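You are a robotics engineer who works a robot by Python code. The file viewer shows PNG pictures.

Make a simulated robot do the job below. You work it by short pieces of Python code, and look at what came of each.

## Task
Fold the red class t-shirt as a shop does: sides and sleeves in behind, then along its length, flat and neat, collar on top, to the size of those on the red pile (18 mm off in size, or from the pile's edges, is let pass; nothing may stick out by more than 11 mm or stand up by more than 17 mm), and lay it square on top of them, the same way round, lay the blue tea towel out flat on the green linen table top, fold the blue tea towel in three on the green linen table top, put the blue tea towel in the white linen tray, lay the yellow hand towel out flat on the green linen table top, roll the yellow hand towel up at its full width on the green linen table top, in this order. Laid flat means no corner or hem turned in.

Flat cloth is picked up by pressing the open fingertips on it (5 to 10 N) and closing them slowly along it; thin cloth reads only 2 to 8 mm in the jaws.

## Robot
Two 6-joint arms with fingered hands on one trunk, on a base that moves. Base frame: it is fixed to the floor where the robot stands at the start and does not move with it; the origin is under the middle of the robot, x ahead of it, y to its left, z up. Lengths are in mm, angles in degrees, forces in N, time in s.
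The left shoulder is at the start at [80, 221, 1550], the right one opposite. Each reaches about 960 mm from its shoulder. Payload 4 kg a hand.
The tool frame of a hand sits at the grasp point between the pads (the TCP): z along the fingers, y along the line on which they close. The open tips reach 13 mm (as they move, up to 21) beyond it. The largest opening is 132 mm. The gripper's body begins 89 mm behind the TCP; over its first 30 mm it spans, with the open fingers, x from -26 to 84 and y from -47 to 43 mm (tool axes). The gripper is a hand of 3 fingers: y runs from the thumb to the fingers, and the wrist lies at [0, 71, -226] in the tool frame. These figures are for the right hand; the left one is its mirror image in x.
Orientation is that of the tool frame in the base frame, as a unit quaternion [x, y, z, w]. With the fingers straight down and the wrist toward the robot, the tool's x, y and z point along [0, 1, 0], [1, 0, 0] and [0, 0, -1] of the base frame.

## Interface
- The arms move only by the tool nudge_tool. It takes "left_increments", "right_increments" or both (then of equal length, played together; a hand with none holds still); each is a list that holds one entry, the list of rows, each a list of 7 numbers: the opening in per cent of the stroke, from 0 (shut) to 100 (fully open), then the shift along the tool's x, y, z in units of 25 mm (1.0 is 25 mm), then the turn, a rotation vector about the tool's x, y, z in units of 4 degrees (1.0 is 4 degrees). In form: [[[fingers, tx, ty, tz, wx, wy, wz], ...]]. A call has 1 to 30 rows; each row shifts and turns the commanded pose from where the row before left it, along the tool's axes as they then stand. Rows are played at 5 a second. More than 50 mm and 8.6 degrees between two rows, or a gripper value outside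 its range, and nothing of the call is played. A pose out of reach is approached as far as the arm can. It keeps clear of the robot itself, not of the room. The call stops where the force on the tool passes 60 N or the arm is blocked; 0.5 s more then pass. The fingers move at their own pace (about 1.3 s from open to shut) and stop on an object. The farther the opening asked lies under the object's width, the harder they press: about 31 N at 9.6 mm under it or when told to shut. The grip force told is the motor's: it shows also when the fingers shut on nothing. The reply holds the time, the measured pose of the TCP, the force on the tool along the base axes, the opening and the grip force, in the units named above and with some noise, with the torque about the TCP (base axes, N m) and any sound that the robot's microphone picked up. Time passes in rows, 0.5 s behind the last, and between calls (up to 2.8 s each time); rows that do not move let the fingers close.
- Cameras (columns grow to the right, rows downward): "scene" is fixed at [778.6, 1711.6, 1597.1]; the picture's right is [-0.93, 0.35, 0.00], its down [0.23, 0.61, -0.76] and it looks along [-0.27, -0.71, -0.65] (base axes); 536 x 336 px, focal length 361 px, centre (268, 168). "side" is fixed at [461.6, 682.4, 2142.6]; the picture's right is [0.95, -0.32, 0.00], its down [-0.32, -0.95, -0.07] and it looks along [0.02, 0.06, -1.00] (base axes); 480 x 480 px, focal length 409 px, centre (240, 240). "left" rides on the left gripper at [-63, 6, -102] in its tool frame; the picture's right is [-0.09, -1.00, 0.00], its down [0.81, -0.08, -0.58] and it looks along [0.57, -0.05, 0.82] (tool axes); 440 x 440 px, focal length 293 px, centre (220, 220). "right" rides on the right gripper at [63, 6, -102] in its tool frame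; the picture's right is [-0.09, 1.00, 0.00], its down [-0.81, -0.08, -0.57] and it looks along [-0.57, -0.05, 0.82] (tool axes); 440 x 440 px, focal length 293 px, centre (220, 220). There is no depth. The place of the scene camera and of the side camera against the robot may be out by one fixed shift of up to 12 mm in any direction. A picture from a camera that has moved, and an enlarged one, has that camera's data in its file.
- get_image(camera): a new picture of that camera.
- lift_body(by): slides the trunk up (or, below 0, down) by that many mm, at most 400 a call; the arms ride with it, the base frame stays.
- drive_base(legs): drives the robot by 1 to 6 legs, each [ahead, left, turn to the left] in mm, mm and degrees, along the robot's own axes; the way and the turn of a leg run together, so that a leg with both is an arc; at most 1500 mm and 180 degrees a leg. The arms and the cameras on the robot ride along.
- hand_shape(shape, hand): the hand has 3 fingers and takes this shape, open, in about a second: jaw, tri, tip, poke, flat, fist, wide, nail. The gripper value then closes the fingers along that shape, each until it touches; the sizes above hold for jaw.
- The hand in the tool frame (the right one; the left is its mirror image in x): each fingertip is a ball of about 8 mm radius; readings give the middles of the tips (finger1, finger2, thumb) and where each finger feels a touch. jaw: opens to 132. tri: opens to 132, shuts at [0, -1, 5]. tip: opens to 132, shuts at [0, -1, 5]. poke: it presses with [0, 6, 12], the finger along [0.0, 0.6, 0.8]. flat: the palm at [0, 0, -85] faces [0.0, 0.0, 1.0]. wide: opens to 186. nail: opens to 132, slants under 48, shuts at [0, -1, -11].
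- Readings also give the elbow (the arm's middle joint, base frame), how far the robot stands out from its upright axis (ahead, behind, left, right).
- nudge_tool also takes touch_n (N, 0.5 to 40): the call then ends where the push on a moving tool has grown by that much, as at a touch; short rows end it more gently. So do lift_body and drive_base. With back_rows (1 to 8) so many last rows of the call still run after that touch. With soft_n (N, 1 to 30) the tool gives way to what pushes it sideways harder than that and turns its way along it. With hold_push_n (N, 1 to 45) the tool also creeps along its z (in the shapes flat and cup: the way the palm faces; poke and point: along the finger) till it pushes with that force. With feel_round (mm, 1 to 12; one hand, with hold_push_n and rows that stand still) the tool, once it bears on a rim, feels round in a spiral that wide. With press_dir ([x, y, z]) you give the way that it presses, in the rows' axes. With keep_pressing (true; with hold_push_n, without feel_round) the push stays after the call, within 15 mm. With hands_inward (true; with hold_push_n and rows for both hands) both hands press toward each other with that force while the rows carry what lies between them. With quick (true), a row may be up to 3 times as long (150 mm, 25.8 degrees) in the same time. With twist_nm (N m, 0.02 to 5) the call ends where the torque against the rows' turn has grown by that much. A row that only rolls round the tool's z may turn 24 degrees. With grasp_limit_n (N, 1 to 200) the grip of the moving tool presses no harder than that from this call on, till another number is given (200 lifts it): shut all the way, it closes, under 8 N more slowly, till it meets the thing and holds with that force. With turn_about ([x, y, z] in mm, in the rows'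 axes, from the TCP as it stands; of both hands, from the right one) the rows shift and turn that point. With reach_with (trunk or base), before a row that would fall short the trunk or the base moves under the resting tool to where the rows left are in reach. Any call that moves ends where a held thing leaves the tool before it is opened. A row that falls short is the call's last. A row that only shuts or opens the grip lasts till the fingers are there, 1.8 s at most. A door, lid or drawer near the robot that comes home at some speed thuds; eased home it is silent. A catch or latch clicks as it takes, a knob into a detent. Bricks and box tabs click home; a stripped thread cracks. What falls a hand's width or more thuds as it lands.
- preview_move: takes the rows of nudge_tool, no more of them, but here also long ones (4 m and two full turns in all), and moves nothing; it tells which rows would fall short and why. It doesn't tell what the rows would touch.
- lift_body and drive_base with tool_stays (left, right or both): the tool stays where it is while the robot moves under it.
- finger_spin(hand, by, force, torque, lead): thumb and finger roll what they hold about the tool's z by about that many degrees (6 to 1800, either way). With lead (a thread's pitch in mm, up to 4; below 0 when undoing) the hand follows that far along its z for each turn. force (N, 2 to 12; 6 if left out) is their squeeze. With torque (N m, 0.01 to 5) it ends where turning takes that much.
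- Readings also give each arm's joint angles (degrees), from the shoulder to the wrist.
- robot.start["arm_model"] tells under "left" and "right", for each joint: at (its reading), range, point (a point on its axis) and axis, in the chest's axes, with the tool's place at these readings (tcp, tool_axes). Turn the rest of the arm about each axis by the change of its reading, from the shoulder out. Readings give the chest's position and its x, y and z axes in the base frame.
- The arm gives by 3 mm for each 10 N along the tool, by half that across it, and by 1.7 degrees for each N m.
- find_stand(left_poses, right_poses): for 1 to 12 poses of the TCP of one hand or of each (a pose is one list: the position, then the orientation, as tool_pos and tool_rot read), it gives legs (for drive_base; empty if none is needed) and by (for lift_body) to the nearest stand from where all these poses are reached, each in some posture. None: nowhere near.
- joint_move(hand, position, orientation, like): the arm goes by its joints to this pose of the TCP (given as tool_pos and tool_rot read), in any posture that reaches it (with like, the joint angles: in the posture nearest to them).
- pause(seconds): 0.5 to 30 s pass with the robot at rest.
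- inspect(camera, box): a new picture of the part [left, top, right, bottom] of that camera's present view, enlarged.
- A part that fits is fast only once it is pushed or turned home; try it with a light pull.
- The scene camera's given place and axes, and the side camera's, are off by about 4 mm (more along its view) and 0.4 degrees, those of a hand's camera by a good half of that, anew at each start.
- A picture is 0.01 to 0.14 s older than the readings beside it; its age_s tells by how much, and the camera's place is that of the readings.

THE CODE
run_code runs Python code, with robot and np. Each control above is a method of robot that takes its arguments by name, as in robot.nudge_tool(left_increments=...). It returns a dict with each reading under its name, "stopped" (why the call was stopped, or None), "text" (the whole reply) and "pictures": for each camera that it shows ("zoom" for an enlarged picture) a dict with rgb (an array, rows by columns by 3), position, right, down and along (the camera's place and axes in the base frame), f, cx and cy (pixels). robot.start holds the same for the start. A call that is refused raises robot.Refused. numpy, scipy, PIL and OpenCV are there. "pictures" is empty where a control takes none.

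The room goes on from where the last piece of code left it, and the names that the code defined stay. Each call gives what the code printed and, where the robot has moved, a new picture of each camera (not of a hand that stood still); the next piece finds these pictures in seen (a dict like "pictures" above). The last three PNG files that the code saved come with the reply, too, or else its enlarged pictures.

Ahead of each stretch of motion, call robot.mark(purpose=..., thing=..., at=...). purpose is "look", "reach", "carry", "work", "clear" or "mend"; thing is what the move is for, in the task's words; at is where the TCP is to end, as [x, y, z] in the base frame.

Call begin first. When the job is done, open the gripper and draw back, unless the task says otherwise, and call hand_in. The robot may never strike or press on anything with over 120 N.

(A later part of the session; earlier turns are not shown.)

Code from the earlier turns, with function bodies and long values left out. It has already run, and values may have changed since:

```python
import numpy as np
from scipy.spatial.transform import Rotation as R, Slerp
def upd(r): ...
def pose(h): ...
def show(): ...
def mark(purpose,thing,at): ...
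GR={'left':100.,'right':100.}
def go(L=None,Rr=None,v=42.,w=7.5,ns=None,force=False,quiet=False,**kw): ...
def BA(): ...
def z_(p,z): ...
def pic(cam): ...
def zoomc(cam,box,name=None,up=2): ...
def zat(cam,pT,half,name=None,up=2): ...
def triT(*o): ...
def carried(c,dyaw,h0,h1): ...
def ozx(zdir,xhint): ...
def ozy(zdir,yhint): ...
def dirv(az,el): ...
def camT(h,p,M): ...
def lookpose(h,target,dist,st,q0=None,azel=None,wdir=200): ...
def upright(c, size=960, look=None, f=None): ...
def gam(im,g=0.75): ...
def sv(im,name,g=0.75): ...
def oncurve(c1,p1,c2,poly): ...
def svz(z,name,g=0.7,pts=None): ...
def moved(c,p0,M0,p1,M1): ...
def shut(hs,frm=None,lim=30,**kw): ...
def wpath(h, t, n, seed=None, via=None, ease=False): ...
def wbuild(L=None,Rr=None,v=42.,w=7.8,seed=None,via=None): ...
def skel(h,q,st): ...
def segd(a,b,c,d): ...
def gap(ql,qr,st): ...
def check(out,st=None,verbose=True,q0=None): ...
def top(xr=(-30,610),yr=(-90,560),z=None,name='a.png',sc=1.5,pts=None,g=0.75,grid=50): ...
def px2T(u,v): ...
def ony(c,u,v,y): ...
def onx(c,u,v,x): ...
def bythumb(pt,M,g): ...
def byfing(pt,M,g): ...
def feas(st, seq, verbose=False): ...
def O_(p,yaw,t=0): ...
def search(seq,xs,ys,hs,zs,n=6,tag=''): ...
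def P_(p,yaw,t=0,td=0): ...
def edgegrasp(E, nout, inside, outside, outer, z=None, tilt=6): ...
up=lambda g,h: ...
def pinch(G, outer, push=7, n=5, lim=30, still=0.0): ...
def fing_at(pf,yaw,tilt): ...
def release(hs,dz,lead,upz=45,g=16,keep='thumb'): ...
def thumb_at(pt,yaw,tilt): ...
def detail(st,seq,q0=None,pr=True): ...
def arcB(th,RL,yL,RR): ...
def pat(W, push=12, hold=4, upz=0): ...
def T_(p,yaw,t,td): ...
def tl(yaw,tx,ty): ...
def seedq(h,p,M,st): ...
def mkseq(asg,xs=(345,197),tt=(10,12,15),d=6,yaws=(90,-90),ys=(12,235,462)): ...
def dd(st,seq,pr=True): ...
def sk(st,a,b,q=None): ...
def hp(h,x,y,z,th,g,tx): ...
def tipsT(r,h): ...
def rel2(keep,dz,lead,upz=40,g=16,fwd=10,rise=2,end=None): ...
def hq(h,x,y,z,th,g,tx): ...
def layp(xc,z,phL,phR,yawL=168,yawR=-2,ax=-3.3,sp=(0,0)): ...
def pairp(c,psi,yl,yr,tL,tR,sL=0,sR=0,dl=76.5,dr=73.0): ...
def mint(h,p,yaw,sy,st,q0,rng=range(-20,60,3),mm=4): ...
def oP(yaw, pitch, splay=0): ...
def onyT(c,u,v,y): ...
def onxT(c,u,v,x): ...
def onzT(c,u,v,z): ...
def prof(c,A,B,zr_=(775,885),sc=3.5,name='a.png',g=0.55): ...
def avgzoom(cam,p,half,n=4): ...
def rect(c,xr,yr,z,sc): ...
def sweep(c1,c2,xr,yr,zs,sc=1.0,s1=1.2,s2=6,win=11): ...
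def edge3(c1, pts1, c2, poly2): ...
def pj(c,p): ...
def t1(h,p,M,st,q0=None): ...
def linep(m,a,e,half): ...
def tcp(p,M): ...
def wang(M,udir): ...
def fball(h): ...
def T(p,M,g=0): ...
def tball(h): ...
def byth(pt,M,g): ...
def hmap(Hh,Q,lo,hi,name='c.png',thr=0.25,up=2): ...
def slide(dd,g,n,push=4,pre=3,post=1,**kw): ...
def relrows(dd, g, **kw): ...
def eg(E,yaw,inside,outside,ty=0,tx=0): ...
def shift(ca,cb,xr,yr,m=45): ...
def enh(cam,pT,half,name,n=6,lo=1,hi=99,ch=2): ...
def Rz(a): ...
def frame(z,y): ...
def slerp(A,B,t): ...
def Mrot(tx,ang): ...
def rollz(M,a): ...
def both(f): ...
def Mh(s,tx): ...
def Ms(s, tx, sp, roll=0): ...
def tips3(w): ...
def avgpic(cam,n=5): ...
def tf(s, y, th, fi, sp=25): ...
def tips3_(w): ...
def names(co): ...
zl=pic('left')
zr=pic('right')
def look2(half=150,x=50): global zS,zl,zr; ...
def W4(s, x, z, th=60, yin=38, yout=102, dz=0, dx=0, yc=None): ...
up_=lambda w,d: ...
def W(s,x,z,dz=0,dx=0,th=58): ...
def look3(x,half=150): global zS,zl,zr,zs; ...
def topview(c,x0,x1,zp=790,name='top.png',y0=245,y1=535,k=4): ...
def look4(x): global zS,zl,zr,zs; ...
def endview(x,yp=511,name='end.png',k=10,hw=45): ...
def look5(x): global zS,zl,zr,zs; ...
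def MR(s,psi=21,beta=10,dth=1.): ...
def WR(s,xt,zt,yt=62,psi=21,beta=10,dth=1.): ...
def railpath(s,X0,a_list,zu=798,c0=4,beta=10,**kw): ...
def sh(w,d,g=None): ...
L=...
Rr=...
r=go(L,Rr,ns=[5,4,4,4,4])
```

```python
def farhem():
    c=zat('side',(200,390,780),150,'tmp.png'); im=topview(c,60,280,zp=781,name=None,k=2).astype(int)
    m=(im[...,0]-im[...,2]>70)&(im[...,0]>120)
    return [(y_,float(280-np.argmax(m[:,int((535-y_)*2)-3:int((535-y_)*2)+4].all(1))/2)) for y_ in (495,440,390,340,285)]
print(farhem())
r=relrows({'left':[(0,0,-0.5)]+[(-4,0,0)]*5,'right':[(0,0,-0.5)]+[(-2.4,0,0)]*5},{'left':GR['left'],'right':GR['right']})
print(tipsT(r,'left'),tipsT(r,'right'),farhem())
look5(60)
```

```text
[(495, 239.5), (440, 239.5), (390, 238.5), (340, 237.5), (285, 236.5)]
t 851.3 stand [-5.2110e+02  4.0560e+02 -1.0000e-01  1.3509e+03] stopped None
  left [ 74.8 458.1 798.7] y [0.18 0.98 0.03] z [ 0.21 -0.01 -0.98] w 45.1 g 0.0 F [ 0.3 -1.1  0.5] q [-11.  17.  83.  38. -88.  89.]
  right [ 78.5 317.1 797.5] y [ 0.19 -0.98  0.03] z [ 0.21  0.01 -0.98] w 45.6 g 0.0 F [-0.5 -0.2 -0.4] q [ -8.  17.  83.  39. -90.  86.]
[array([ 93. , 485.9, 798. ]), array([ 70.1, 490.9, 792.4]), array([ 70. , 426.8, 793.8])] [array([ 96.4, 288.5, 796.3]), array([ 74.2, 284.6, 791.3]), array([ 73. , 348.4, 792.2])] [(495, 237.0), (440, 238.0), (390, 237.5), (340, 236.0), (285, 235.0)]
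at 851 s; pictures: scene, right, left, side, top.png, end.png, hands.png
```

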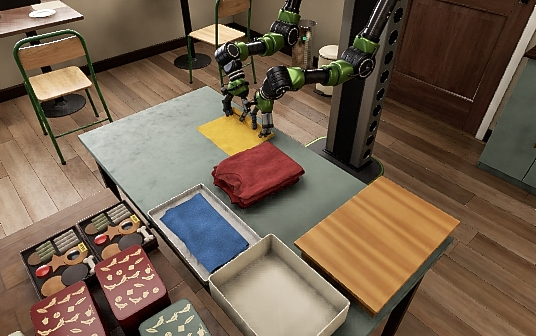

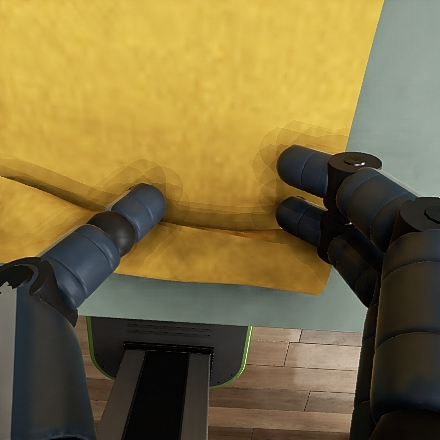

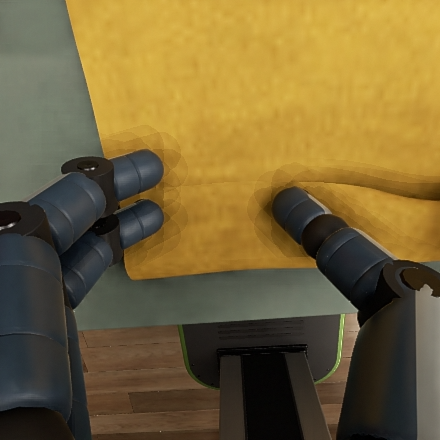

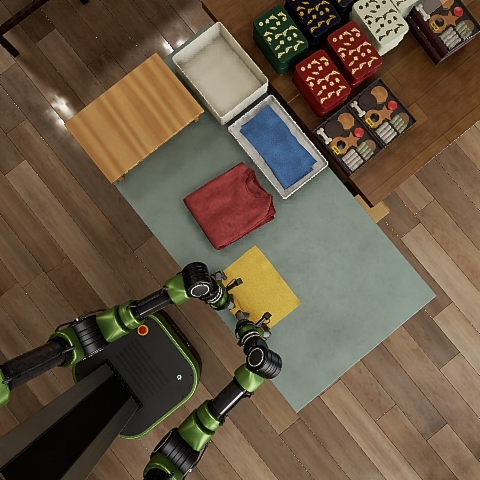

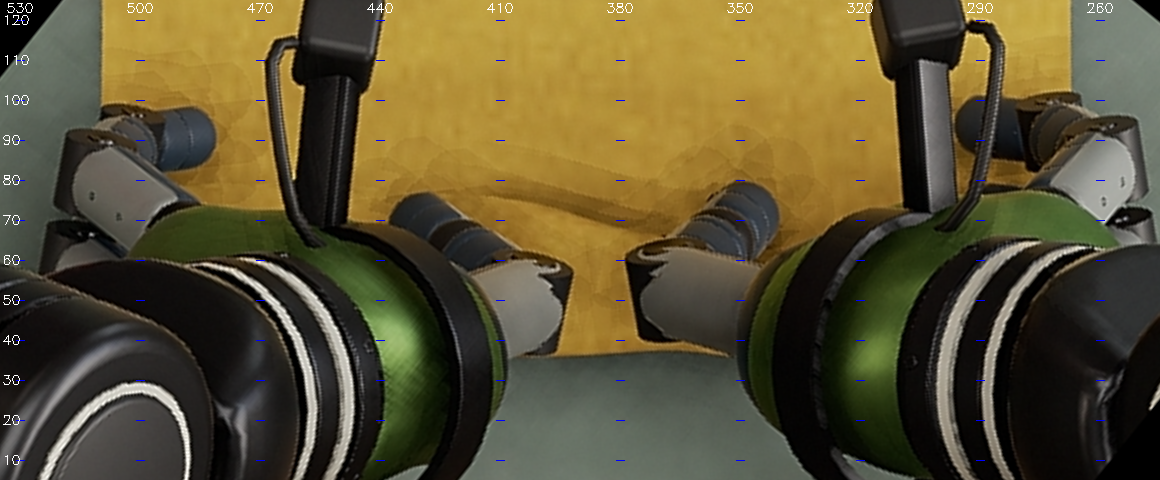

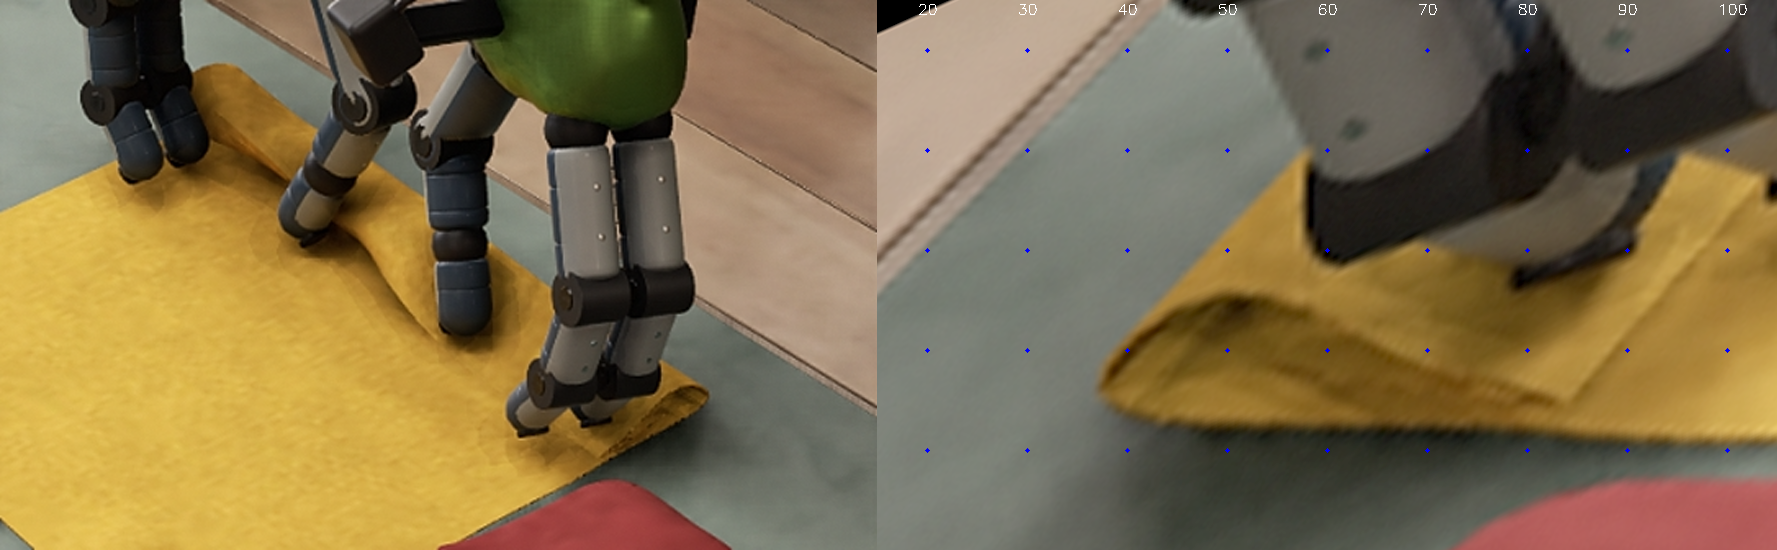

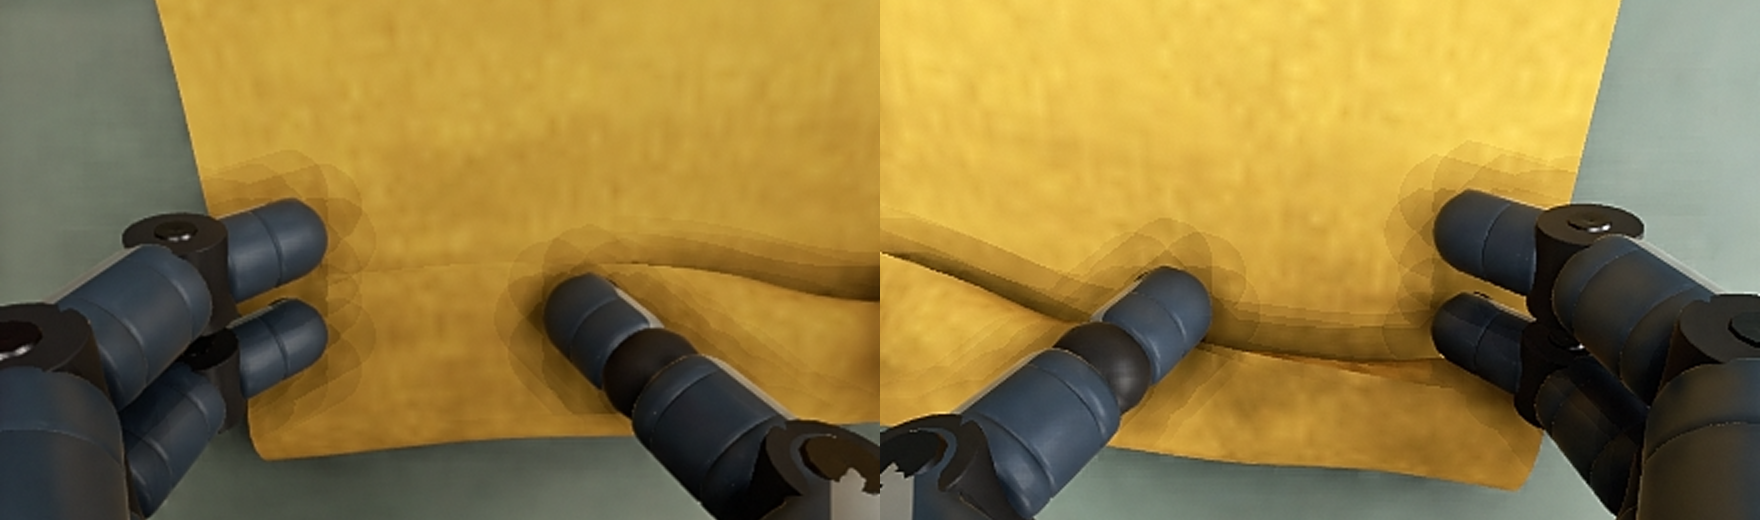

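```python
r=relrows({'left':[(0,0,-1.5)]+[(-3.6,0,0)]*6,'right':[(0,0,0)]+[(-1.2,0,0)]*6},{'left':GR['left'],'right':GR['right']})
print(tipsT(r,'left'),tipsT(r,'right'),farhem())
look5(50)
```

```text
t 853.0 stand [-5.2110e+02  4.0560e+02 -1.0000e-01  1.3516e+03] stopped None
  left [ 52.3 459.4 797.6] y [0.18 0.98 0.04] z [ 0.21 -0.   -0.98] w 45.1 g 0.1 F [-0.7 -0.3  3. ] q [-12.  13.  88.  38. -88.  90.]
  right [ 70.2 318.1 796.6] y [ 0.19 -0.98  0.03] z [ 0.21  0.01 -0.98] w 45.6 g 0.1 F [ 0.2 -1.1  0.2] q [ -8.  16.  84.  39. -90.  86.]
[array([ 70.5, 487.2, 797. ]), array([ 47.6, 492.2, 791.4]), array([ 47.2, 429.6, 792.5])] [array([ 88.1, 289.5, 795.4]), array([ 65.9, 285.5, 790.4]), array([ 64.7, 349.4, 791.3])] [(495, 217.0), (440, 221.5), (390, 223.5), (340, 226.0), (285, 228.5)]
at 853 s; pictures: scene, right, left, side, top.png, end.png, hands.png
```

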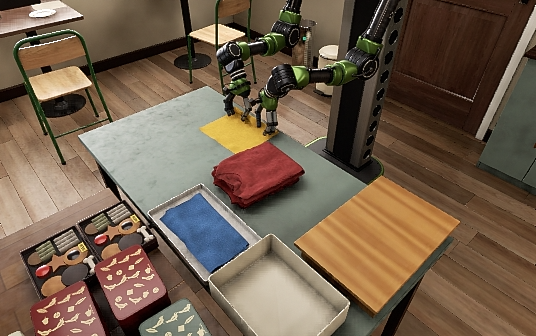

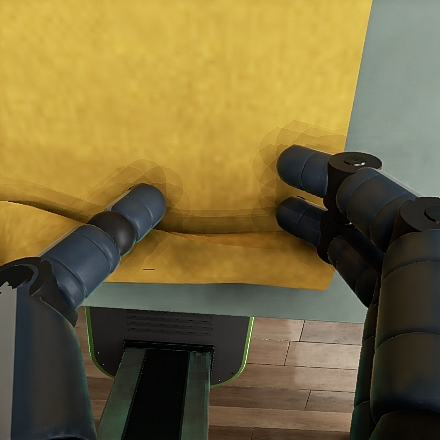

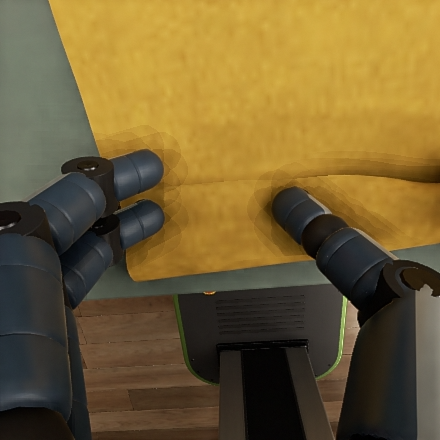

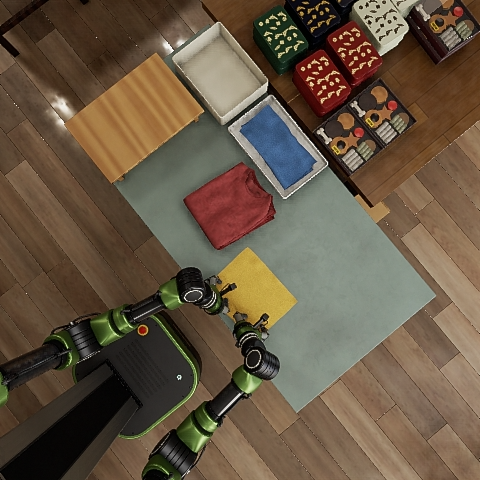

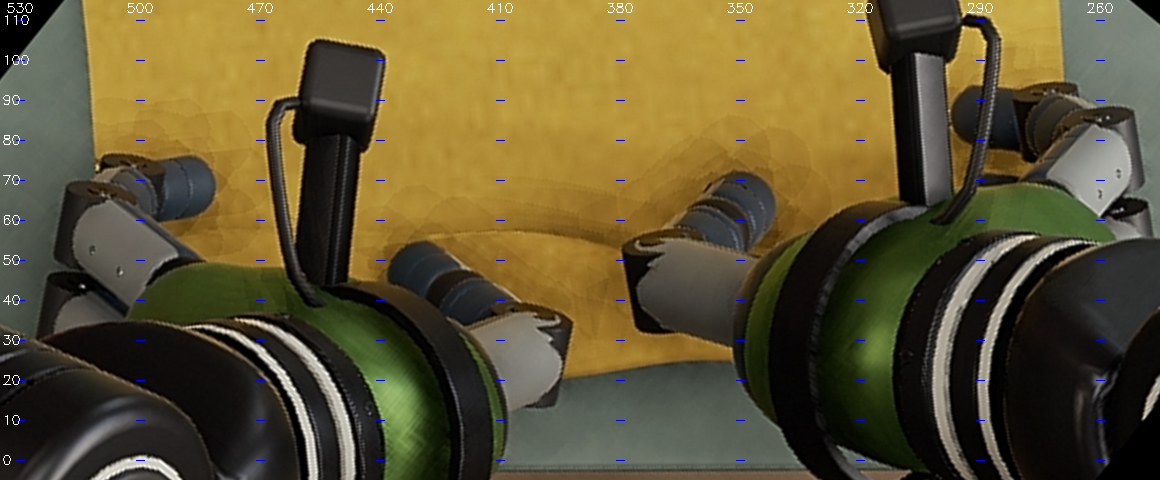

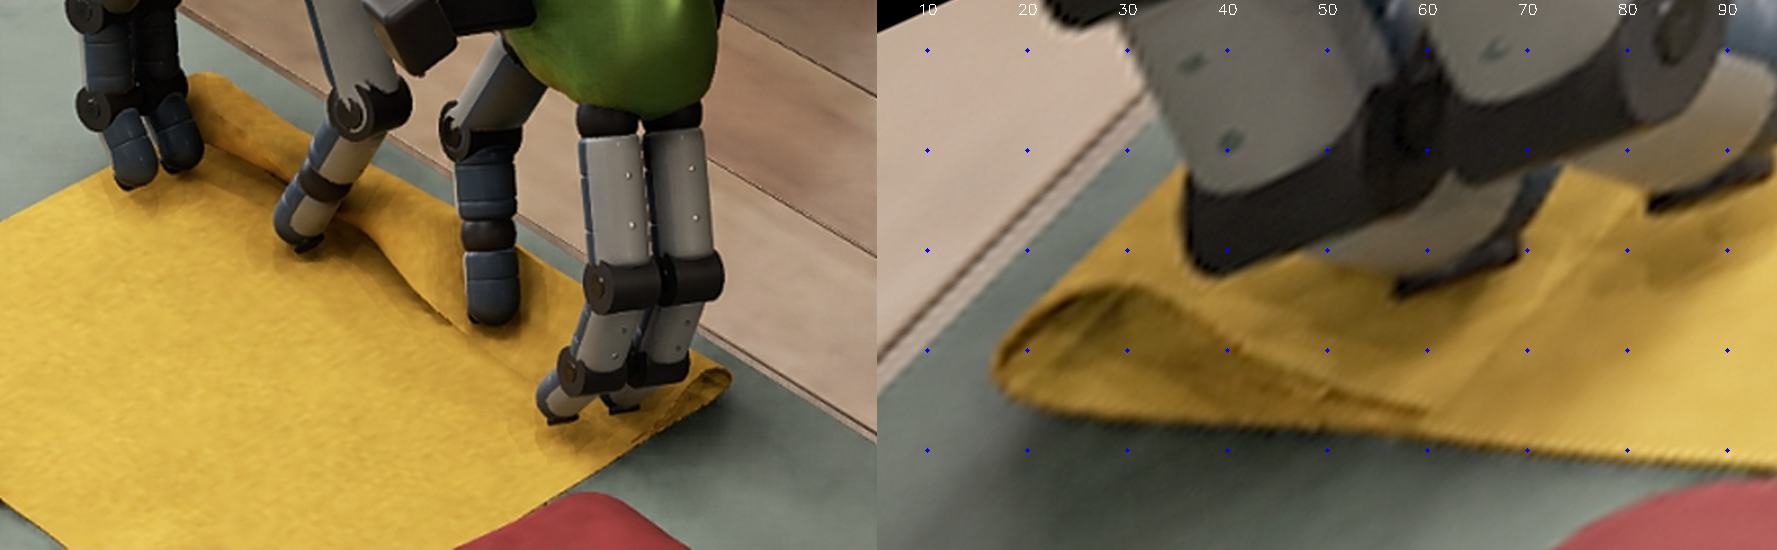

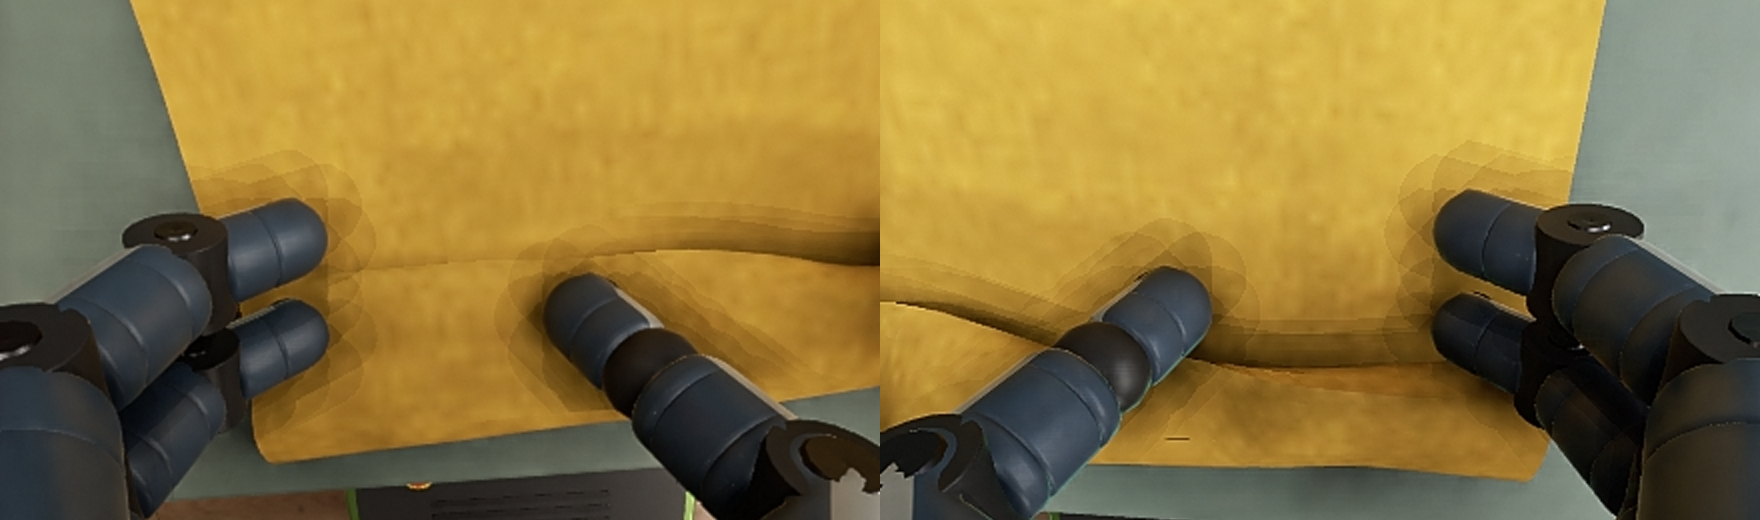

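```python
r=relrows({'left':[(0,0,1.3),(0,0,0)]+[(-3.4,0,0)]*6,'right':[(0,0,-2),(0,0,-0.5)]+[(0,0,0)]*6},{'left':GR['left'],'right':GR['right']})
print(tipsT(r,'left'),tipsT(r,'right'),farhem())
look5(40)
```

```text
t 855.1 stand [-5.2110e+02  4.0560e+02 -1.0000e-01  1.3516e+03] stopped None
  left [ 31.3 459.6 799.2] y [0.19 0.98 0.04] z [ 0.21 -0.   -0.98] w 45.2 g 0.2 F [-0.4  0.1  0.6] q [-12.  10.  92.  38. -89.  91.]
  right [ 70.  318.1 796.1] y [ 0.19 -0.98  0.03] z [ 0.21  0.01 -0.98] w 45.4 g 0.1 F [-0.2 -0.2  5. ] q [ -8.  16.  84.  39. -90.  86.]
[array([ 49.6, 487.3, 798.6]), array([ 26.7, 492.5, 793. ]), array([ 26.1, 429.8, 794.2])] [array([ 87.9, 289.4, 795. ]), array([ 65.6, 285.5, 790. ]), array([ 64.5, 349.3, 790.7])] [(495, 203.5), (440, 209.5), (390, 215.0), (340, 220.5), (285, 199.5)]
at 855 s; pictures: scene, left, side, top.png, end.png, hands.png
```

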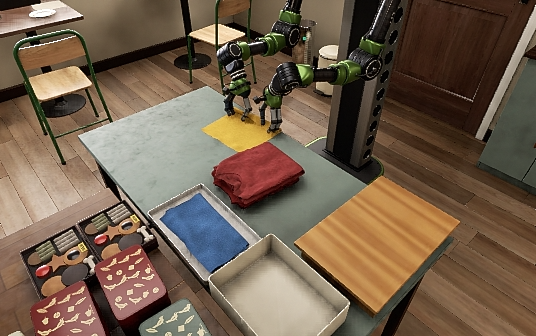

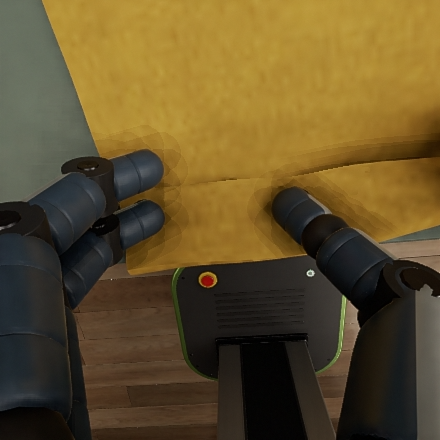

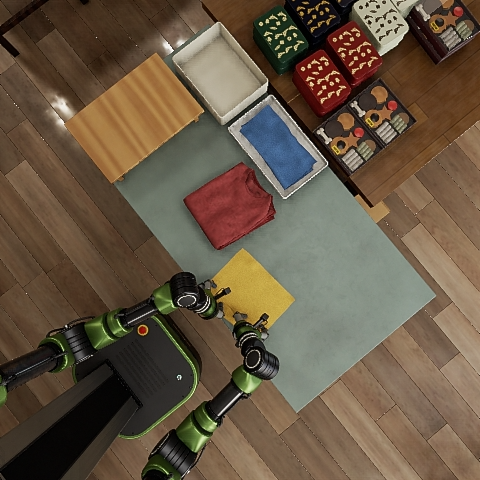

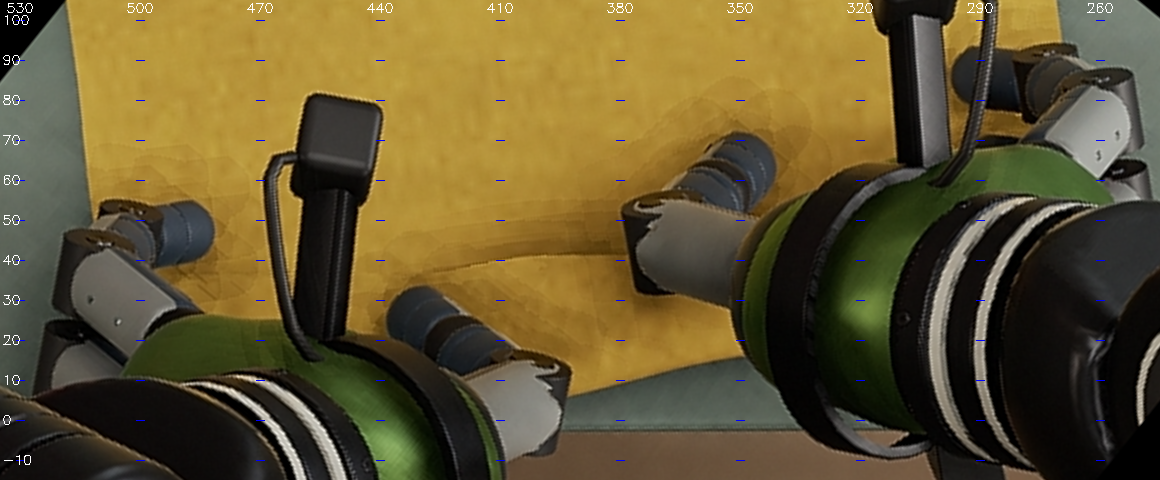

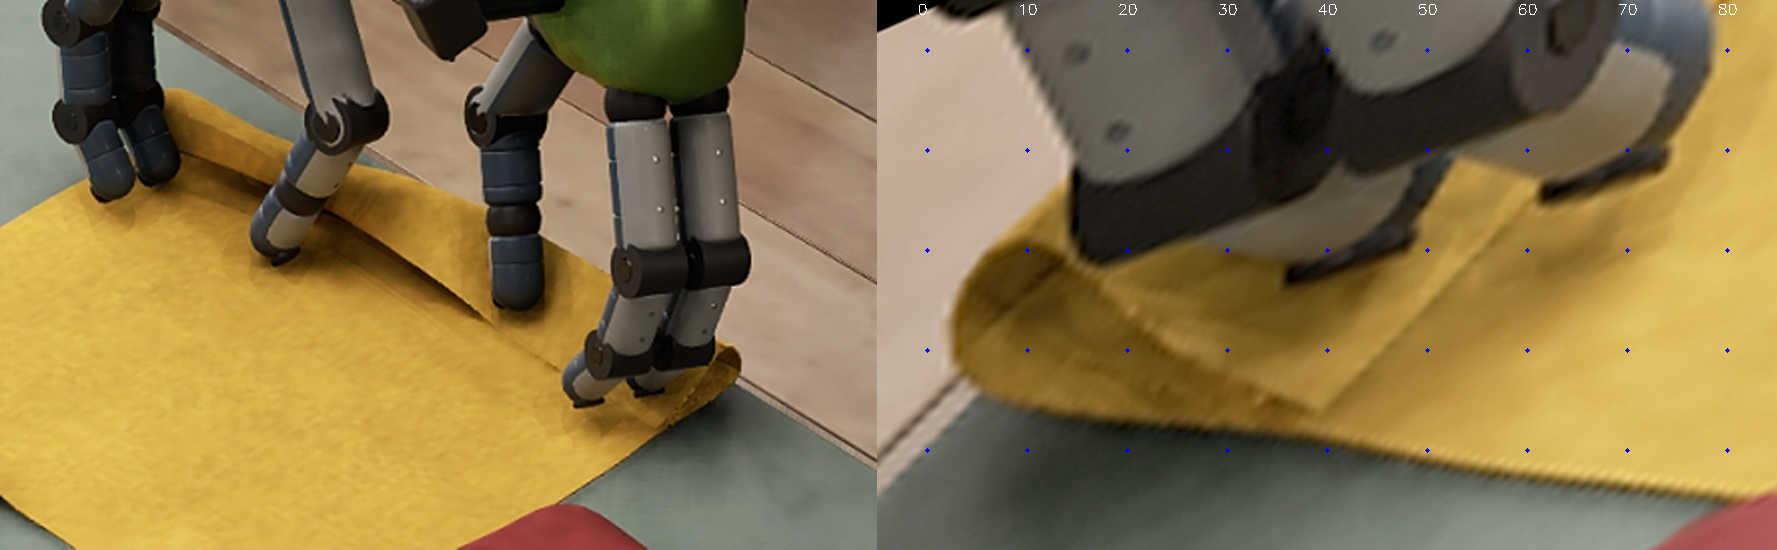

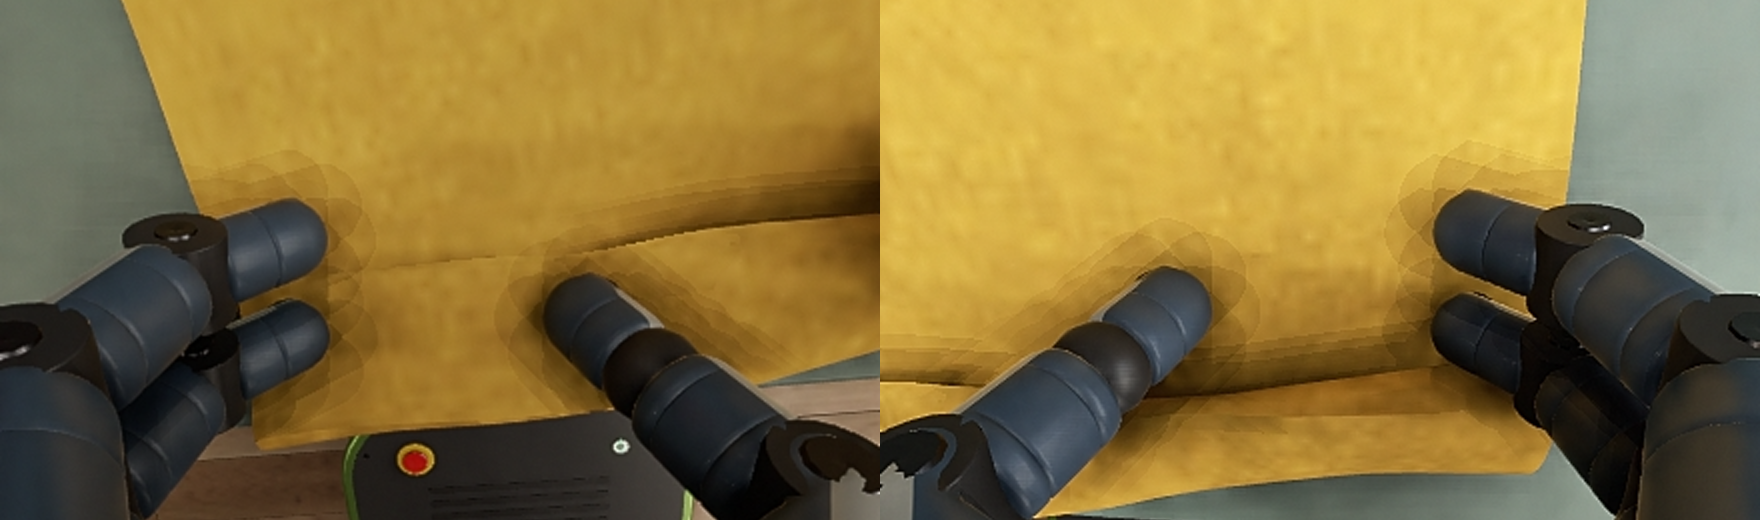

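```python
pl,Ml=pose('left'); pr,Mr=pose('right')
Rq=R.from_euler('z',-5.5,degrees=True).as_matrix()
L=[(pl+[0,0,-1.2],Ml,GR['left']),(pl+[-11.5,0,-1.2],Rq@Ml,GR['left'])]
Rr=[(pr,Mr,GR['right']),(pr+[-29.5,1.5,0],Rq@Mr,GR['right'])]
mark('work','yellow hand towel',(30,388,797))
r=go(L,Rr,ns=[2,9],hold_push_n=3,force=True)
print(tipsT(r,'left'),tipsT(r,'right'),farhem())
look5(30)
```

```text
t 857.9 stand [-5.211e+02  4.056e+02 -1.000e-01  1.351e+03] stopped None
  left [ 20.8 458.7 797.4] y [0.27 0.96 0.04] z [ 0.2  -0.02 -0.98] w 45.8 g 0.0 F [0.4 0.4 3.5] q [-12.  10.  92.  39. -93.  87.]
  right [ 41.4 318.8 797.6] y [ 0.09 -1.    0.03] z [ 0.21 -0.01 -0.98] w 46.3 g 0.1 F [ 1.7 -0.5  4.7] q [ -9.  10.  91.  38. -88.  92.]
[array([ 41.5, 484.7, 796.7]), array([ 19.1, 491.9, 791.2]), array([ 13.1, 427.7, 792.5])] [array([ 56.5, 288.6, 796.4]), array([ 34. , 286.8, 791.5]), array([ 38.9, 350.4, 792.2])] [(495, 193.5), (440, 196.5), (390, 197.5), (340, 198.0), (285, 199.0)]
at 858 s; pictures: scene, right, left, side, top.png, end.png, hands.png
```

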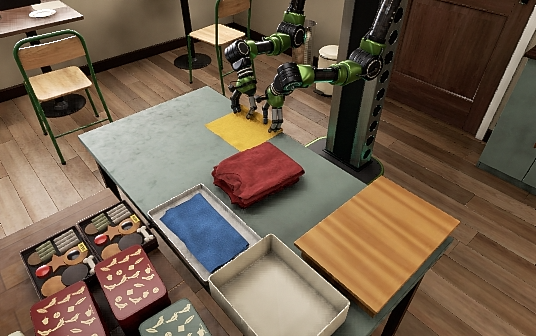

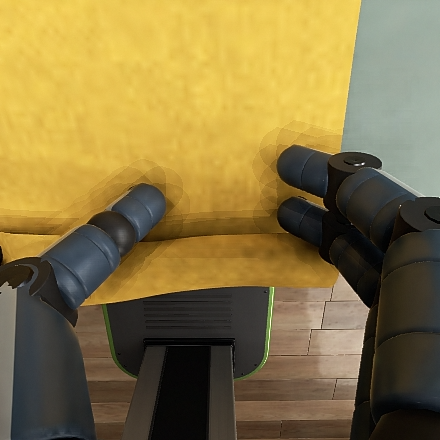

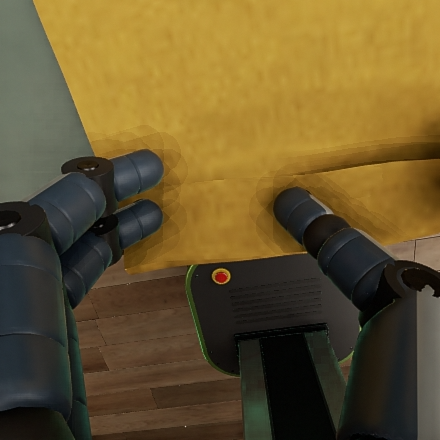

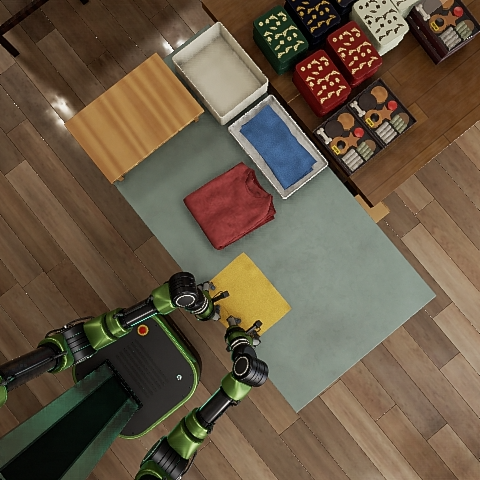

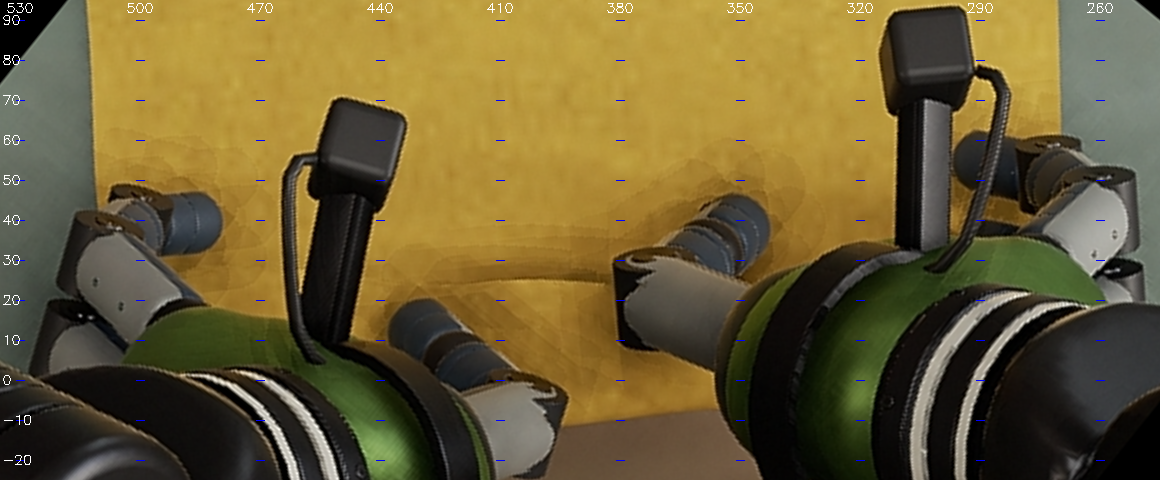

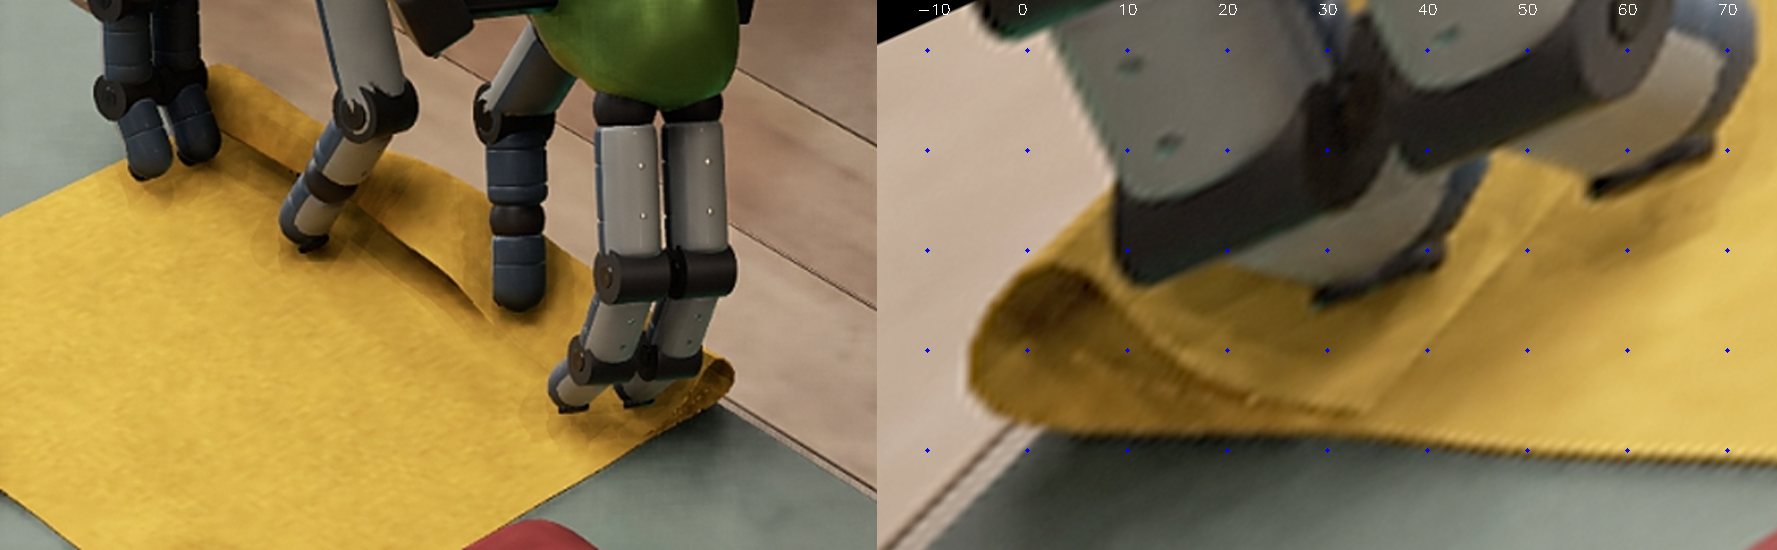

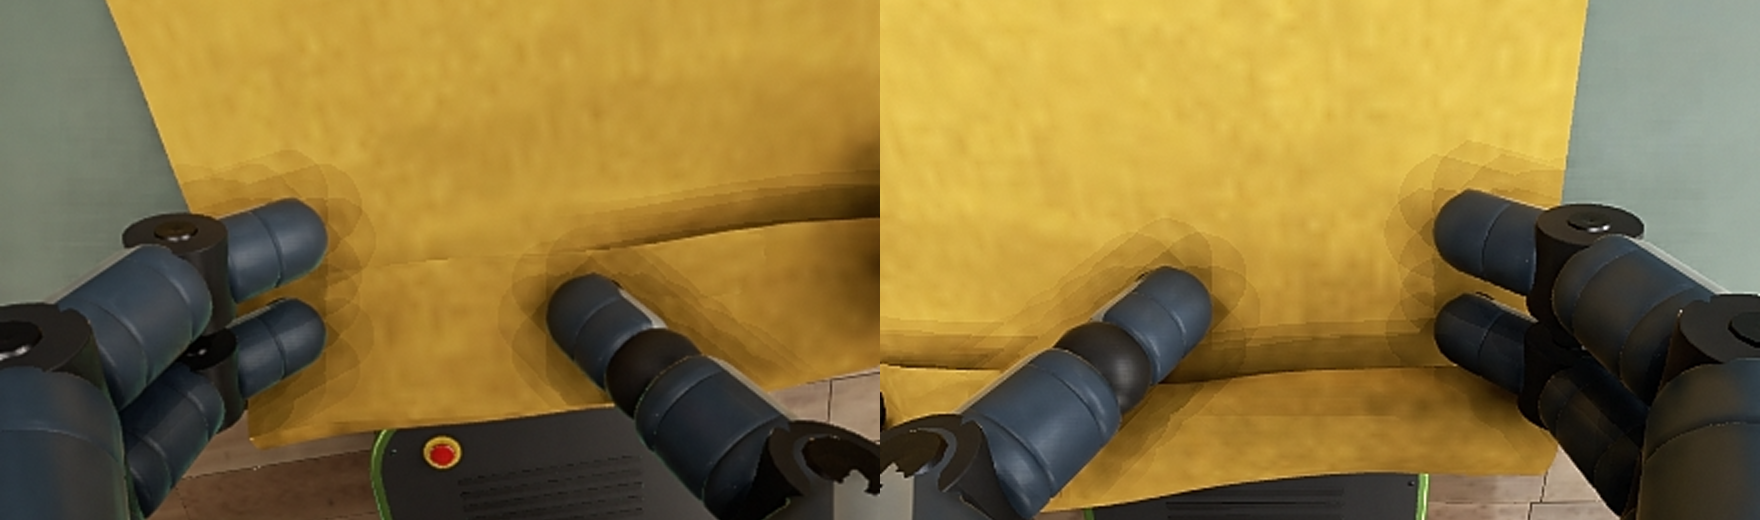

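```python
print('L rear',[onzT(zl,*uv,790) for uv in [(255,546),(430,523),(605,506)]],'front',[onzT(zl,*uv,785) for uv in [(340,371),(560,352),(750,325),(870,318)]])
print('R rear',[onzT(zr,*uv,790) for uv in [(170,610),(300,592),(450,574),(660,574)]],'front',[onzT(zr,*uv,785) for uv in [(10,466),(310,480),(560,466)]])
pr,Mr=pose('right')
r=slide({'right':(-6,0,0)},{'right':GR['right']},3,push=3,pre=0,post=1)
L=[W(1,20,803,-1,4,th=14),W(1,12,820,th=25),W(1,-22,818,th=45),W(1,-30,790,th=58)]
Rr=[W(-1,36,803,-1,-4,th=14),W(-1,26,820,th=25),W(-1,-20,818,th=45),W(-1,-30,790,th=58)]
mark('reach','yellow hand towel',(-30,388,797))
r=go(L,Rr,ns=[2,2,4,4])
print(tipsT(r,'left'),tipsT(r,'right'),farhem())
look5(20)
```

```text
L rear [array([ -8.9, 511.7, 790. ]), array([ -9.9, 468. , 790. ]), array([-12.4, 426.5, 790. ])] front [array([ 29.4, 481.2, 785. ]), array([ 25. , 432.4, 785. ]), array([ 23.7, 391.8, 785. ]), array([ 20.7, 366.9, 785. ])]
R rear [array([-14.7, 387.5, 790. ]), array([ -9.5, 354.7, 790. ]), array([ -4.5, 317.8, 790. ]), array([ -4.9, 266.4, 790. ])] front [array([ 22.8, 419.5, 785. ]), array([ 18.8, 350.7, 785. ]), array([ 22.1, 292.1, 785. ])]
t 859.0 stand [-5.211e+02  4.056e+02 -1.000e-01  1.351e+03] stopped None
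  left [ 20.6 458.9 797.3] y [0.27 0.96 0.04] z [ 0.2  -0.02 -0.98] w 45.9 g 0.1 F [1.4 0.6 3.6] q [-12.  10.  92.  39. -93.  87.]
  right [ 35.  318.7 796.8] y [ 0.09 -1.    0.03] z [ 0.21 -0.01 -0.98] w 46.1 g 0.1 F [ 1.7 -1.1  5.8] q [ -9.   9.  92.  37. -88.  92.]
t 862.1 stand [-5.211e+02  4.056e+02 -1.000e-01  1.350e+03] stopped None
  left [-30.9 461.6 796.6] y [0.09 0.98 0.17] z [ 0.85  0.01 -0.53] w 45.9 g 0.0 F [0.7 0.3 0.9] q [-23. -20. 107.  36. -35.  60.]
  right [-30.7 317.4 795. ] y [ 0.08 -0.98  0.17] z [ 0.85 -0.02 -0.53] w 46.4 g 0.1 F [-0.  -0.1  0.8] q [-17. -22. 108.  42. -38.  53.]
[array([-18. , 489.3, 809.7]), array([-29.9, 494.6, 789.4]), array([-30.5, 430.2, 789.2])] [array([-18.1, 288.6, 807.4]), array([-30.1, 284.3, 787.4]), array([-29.9, 348.6, 787. ])] [(495, 193.0), (440, 194.5), (390, 194.0), (340, 193.5), (285, 193.0)]
at 862 s; pictures: scene, right, left, side, top.png, end.png, hands.png
```

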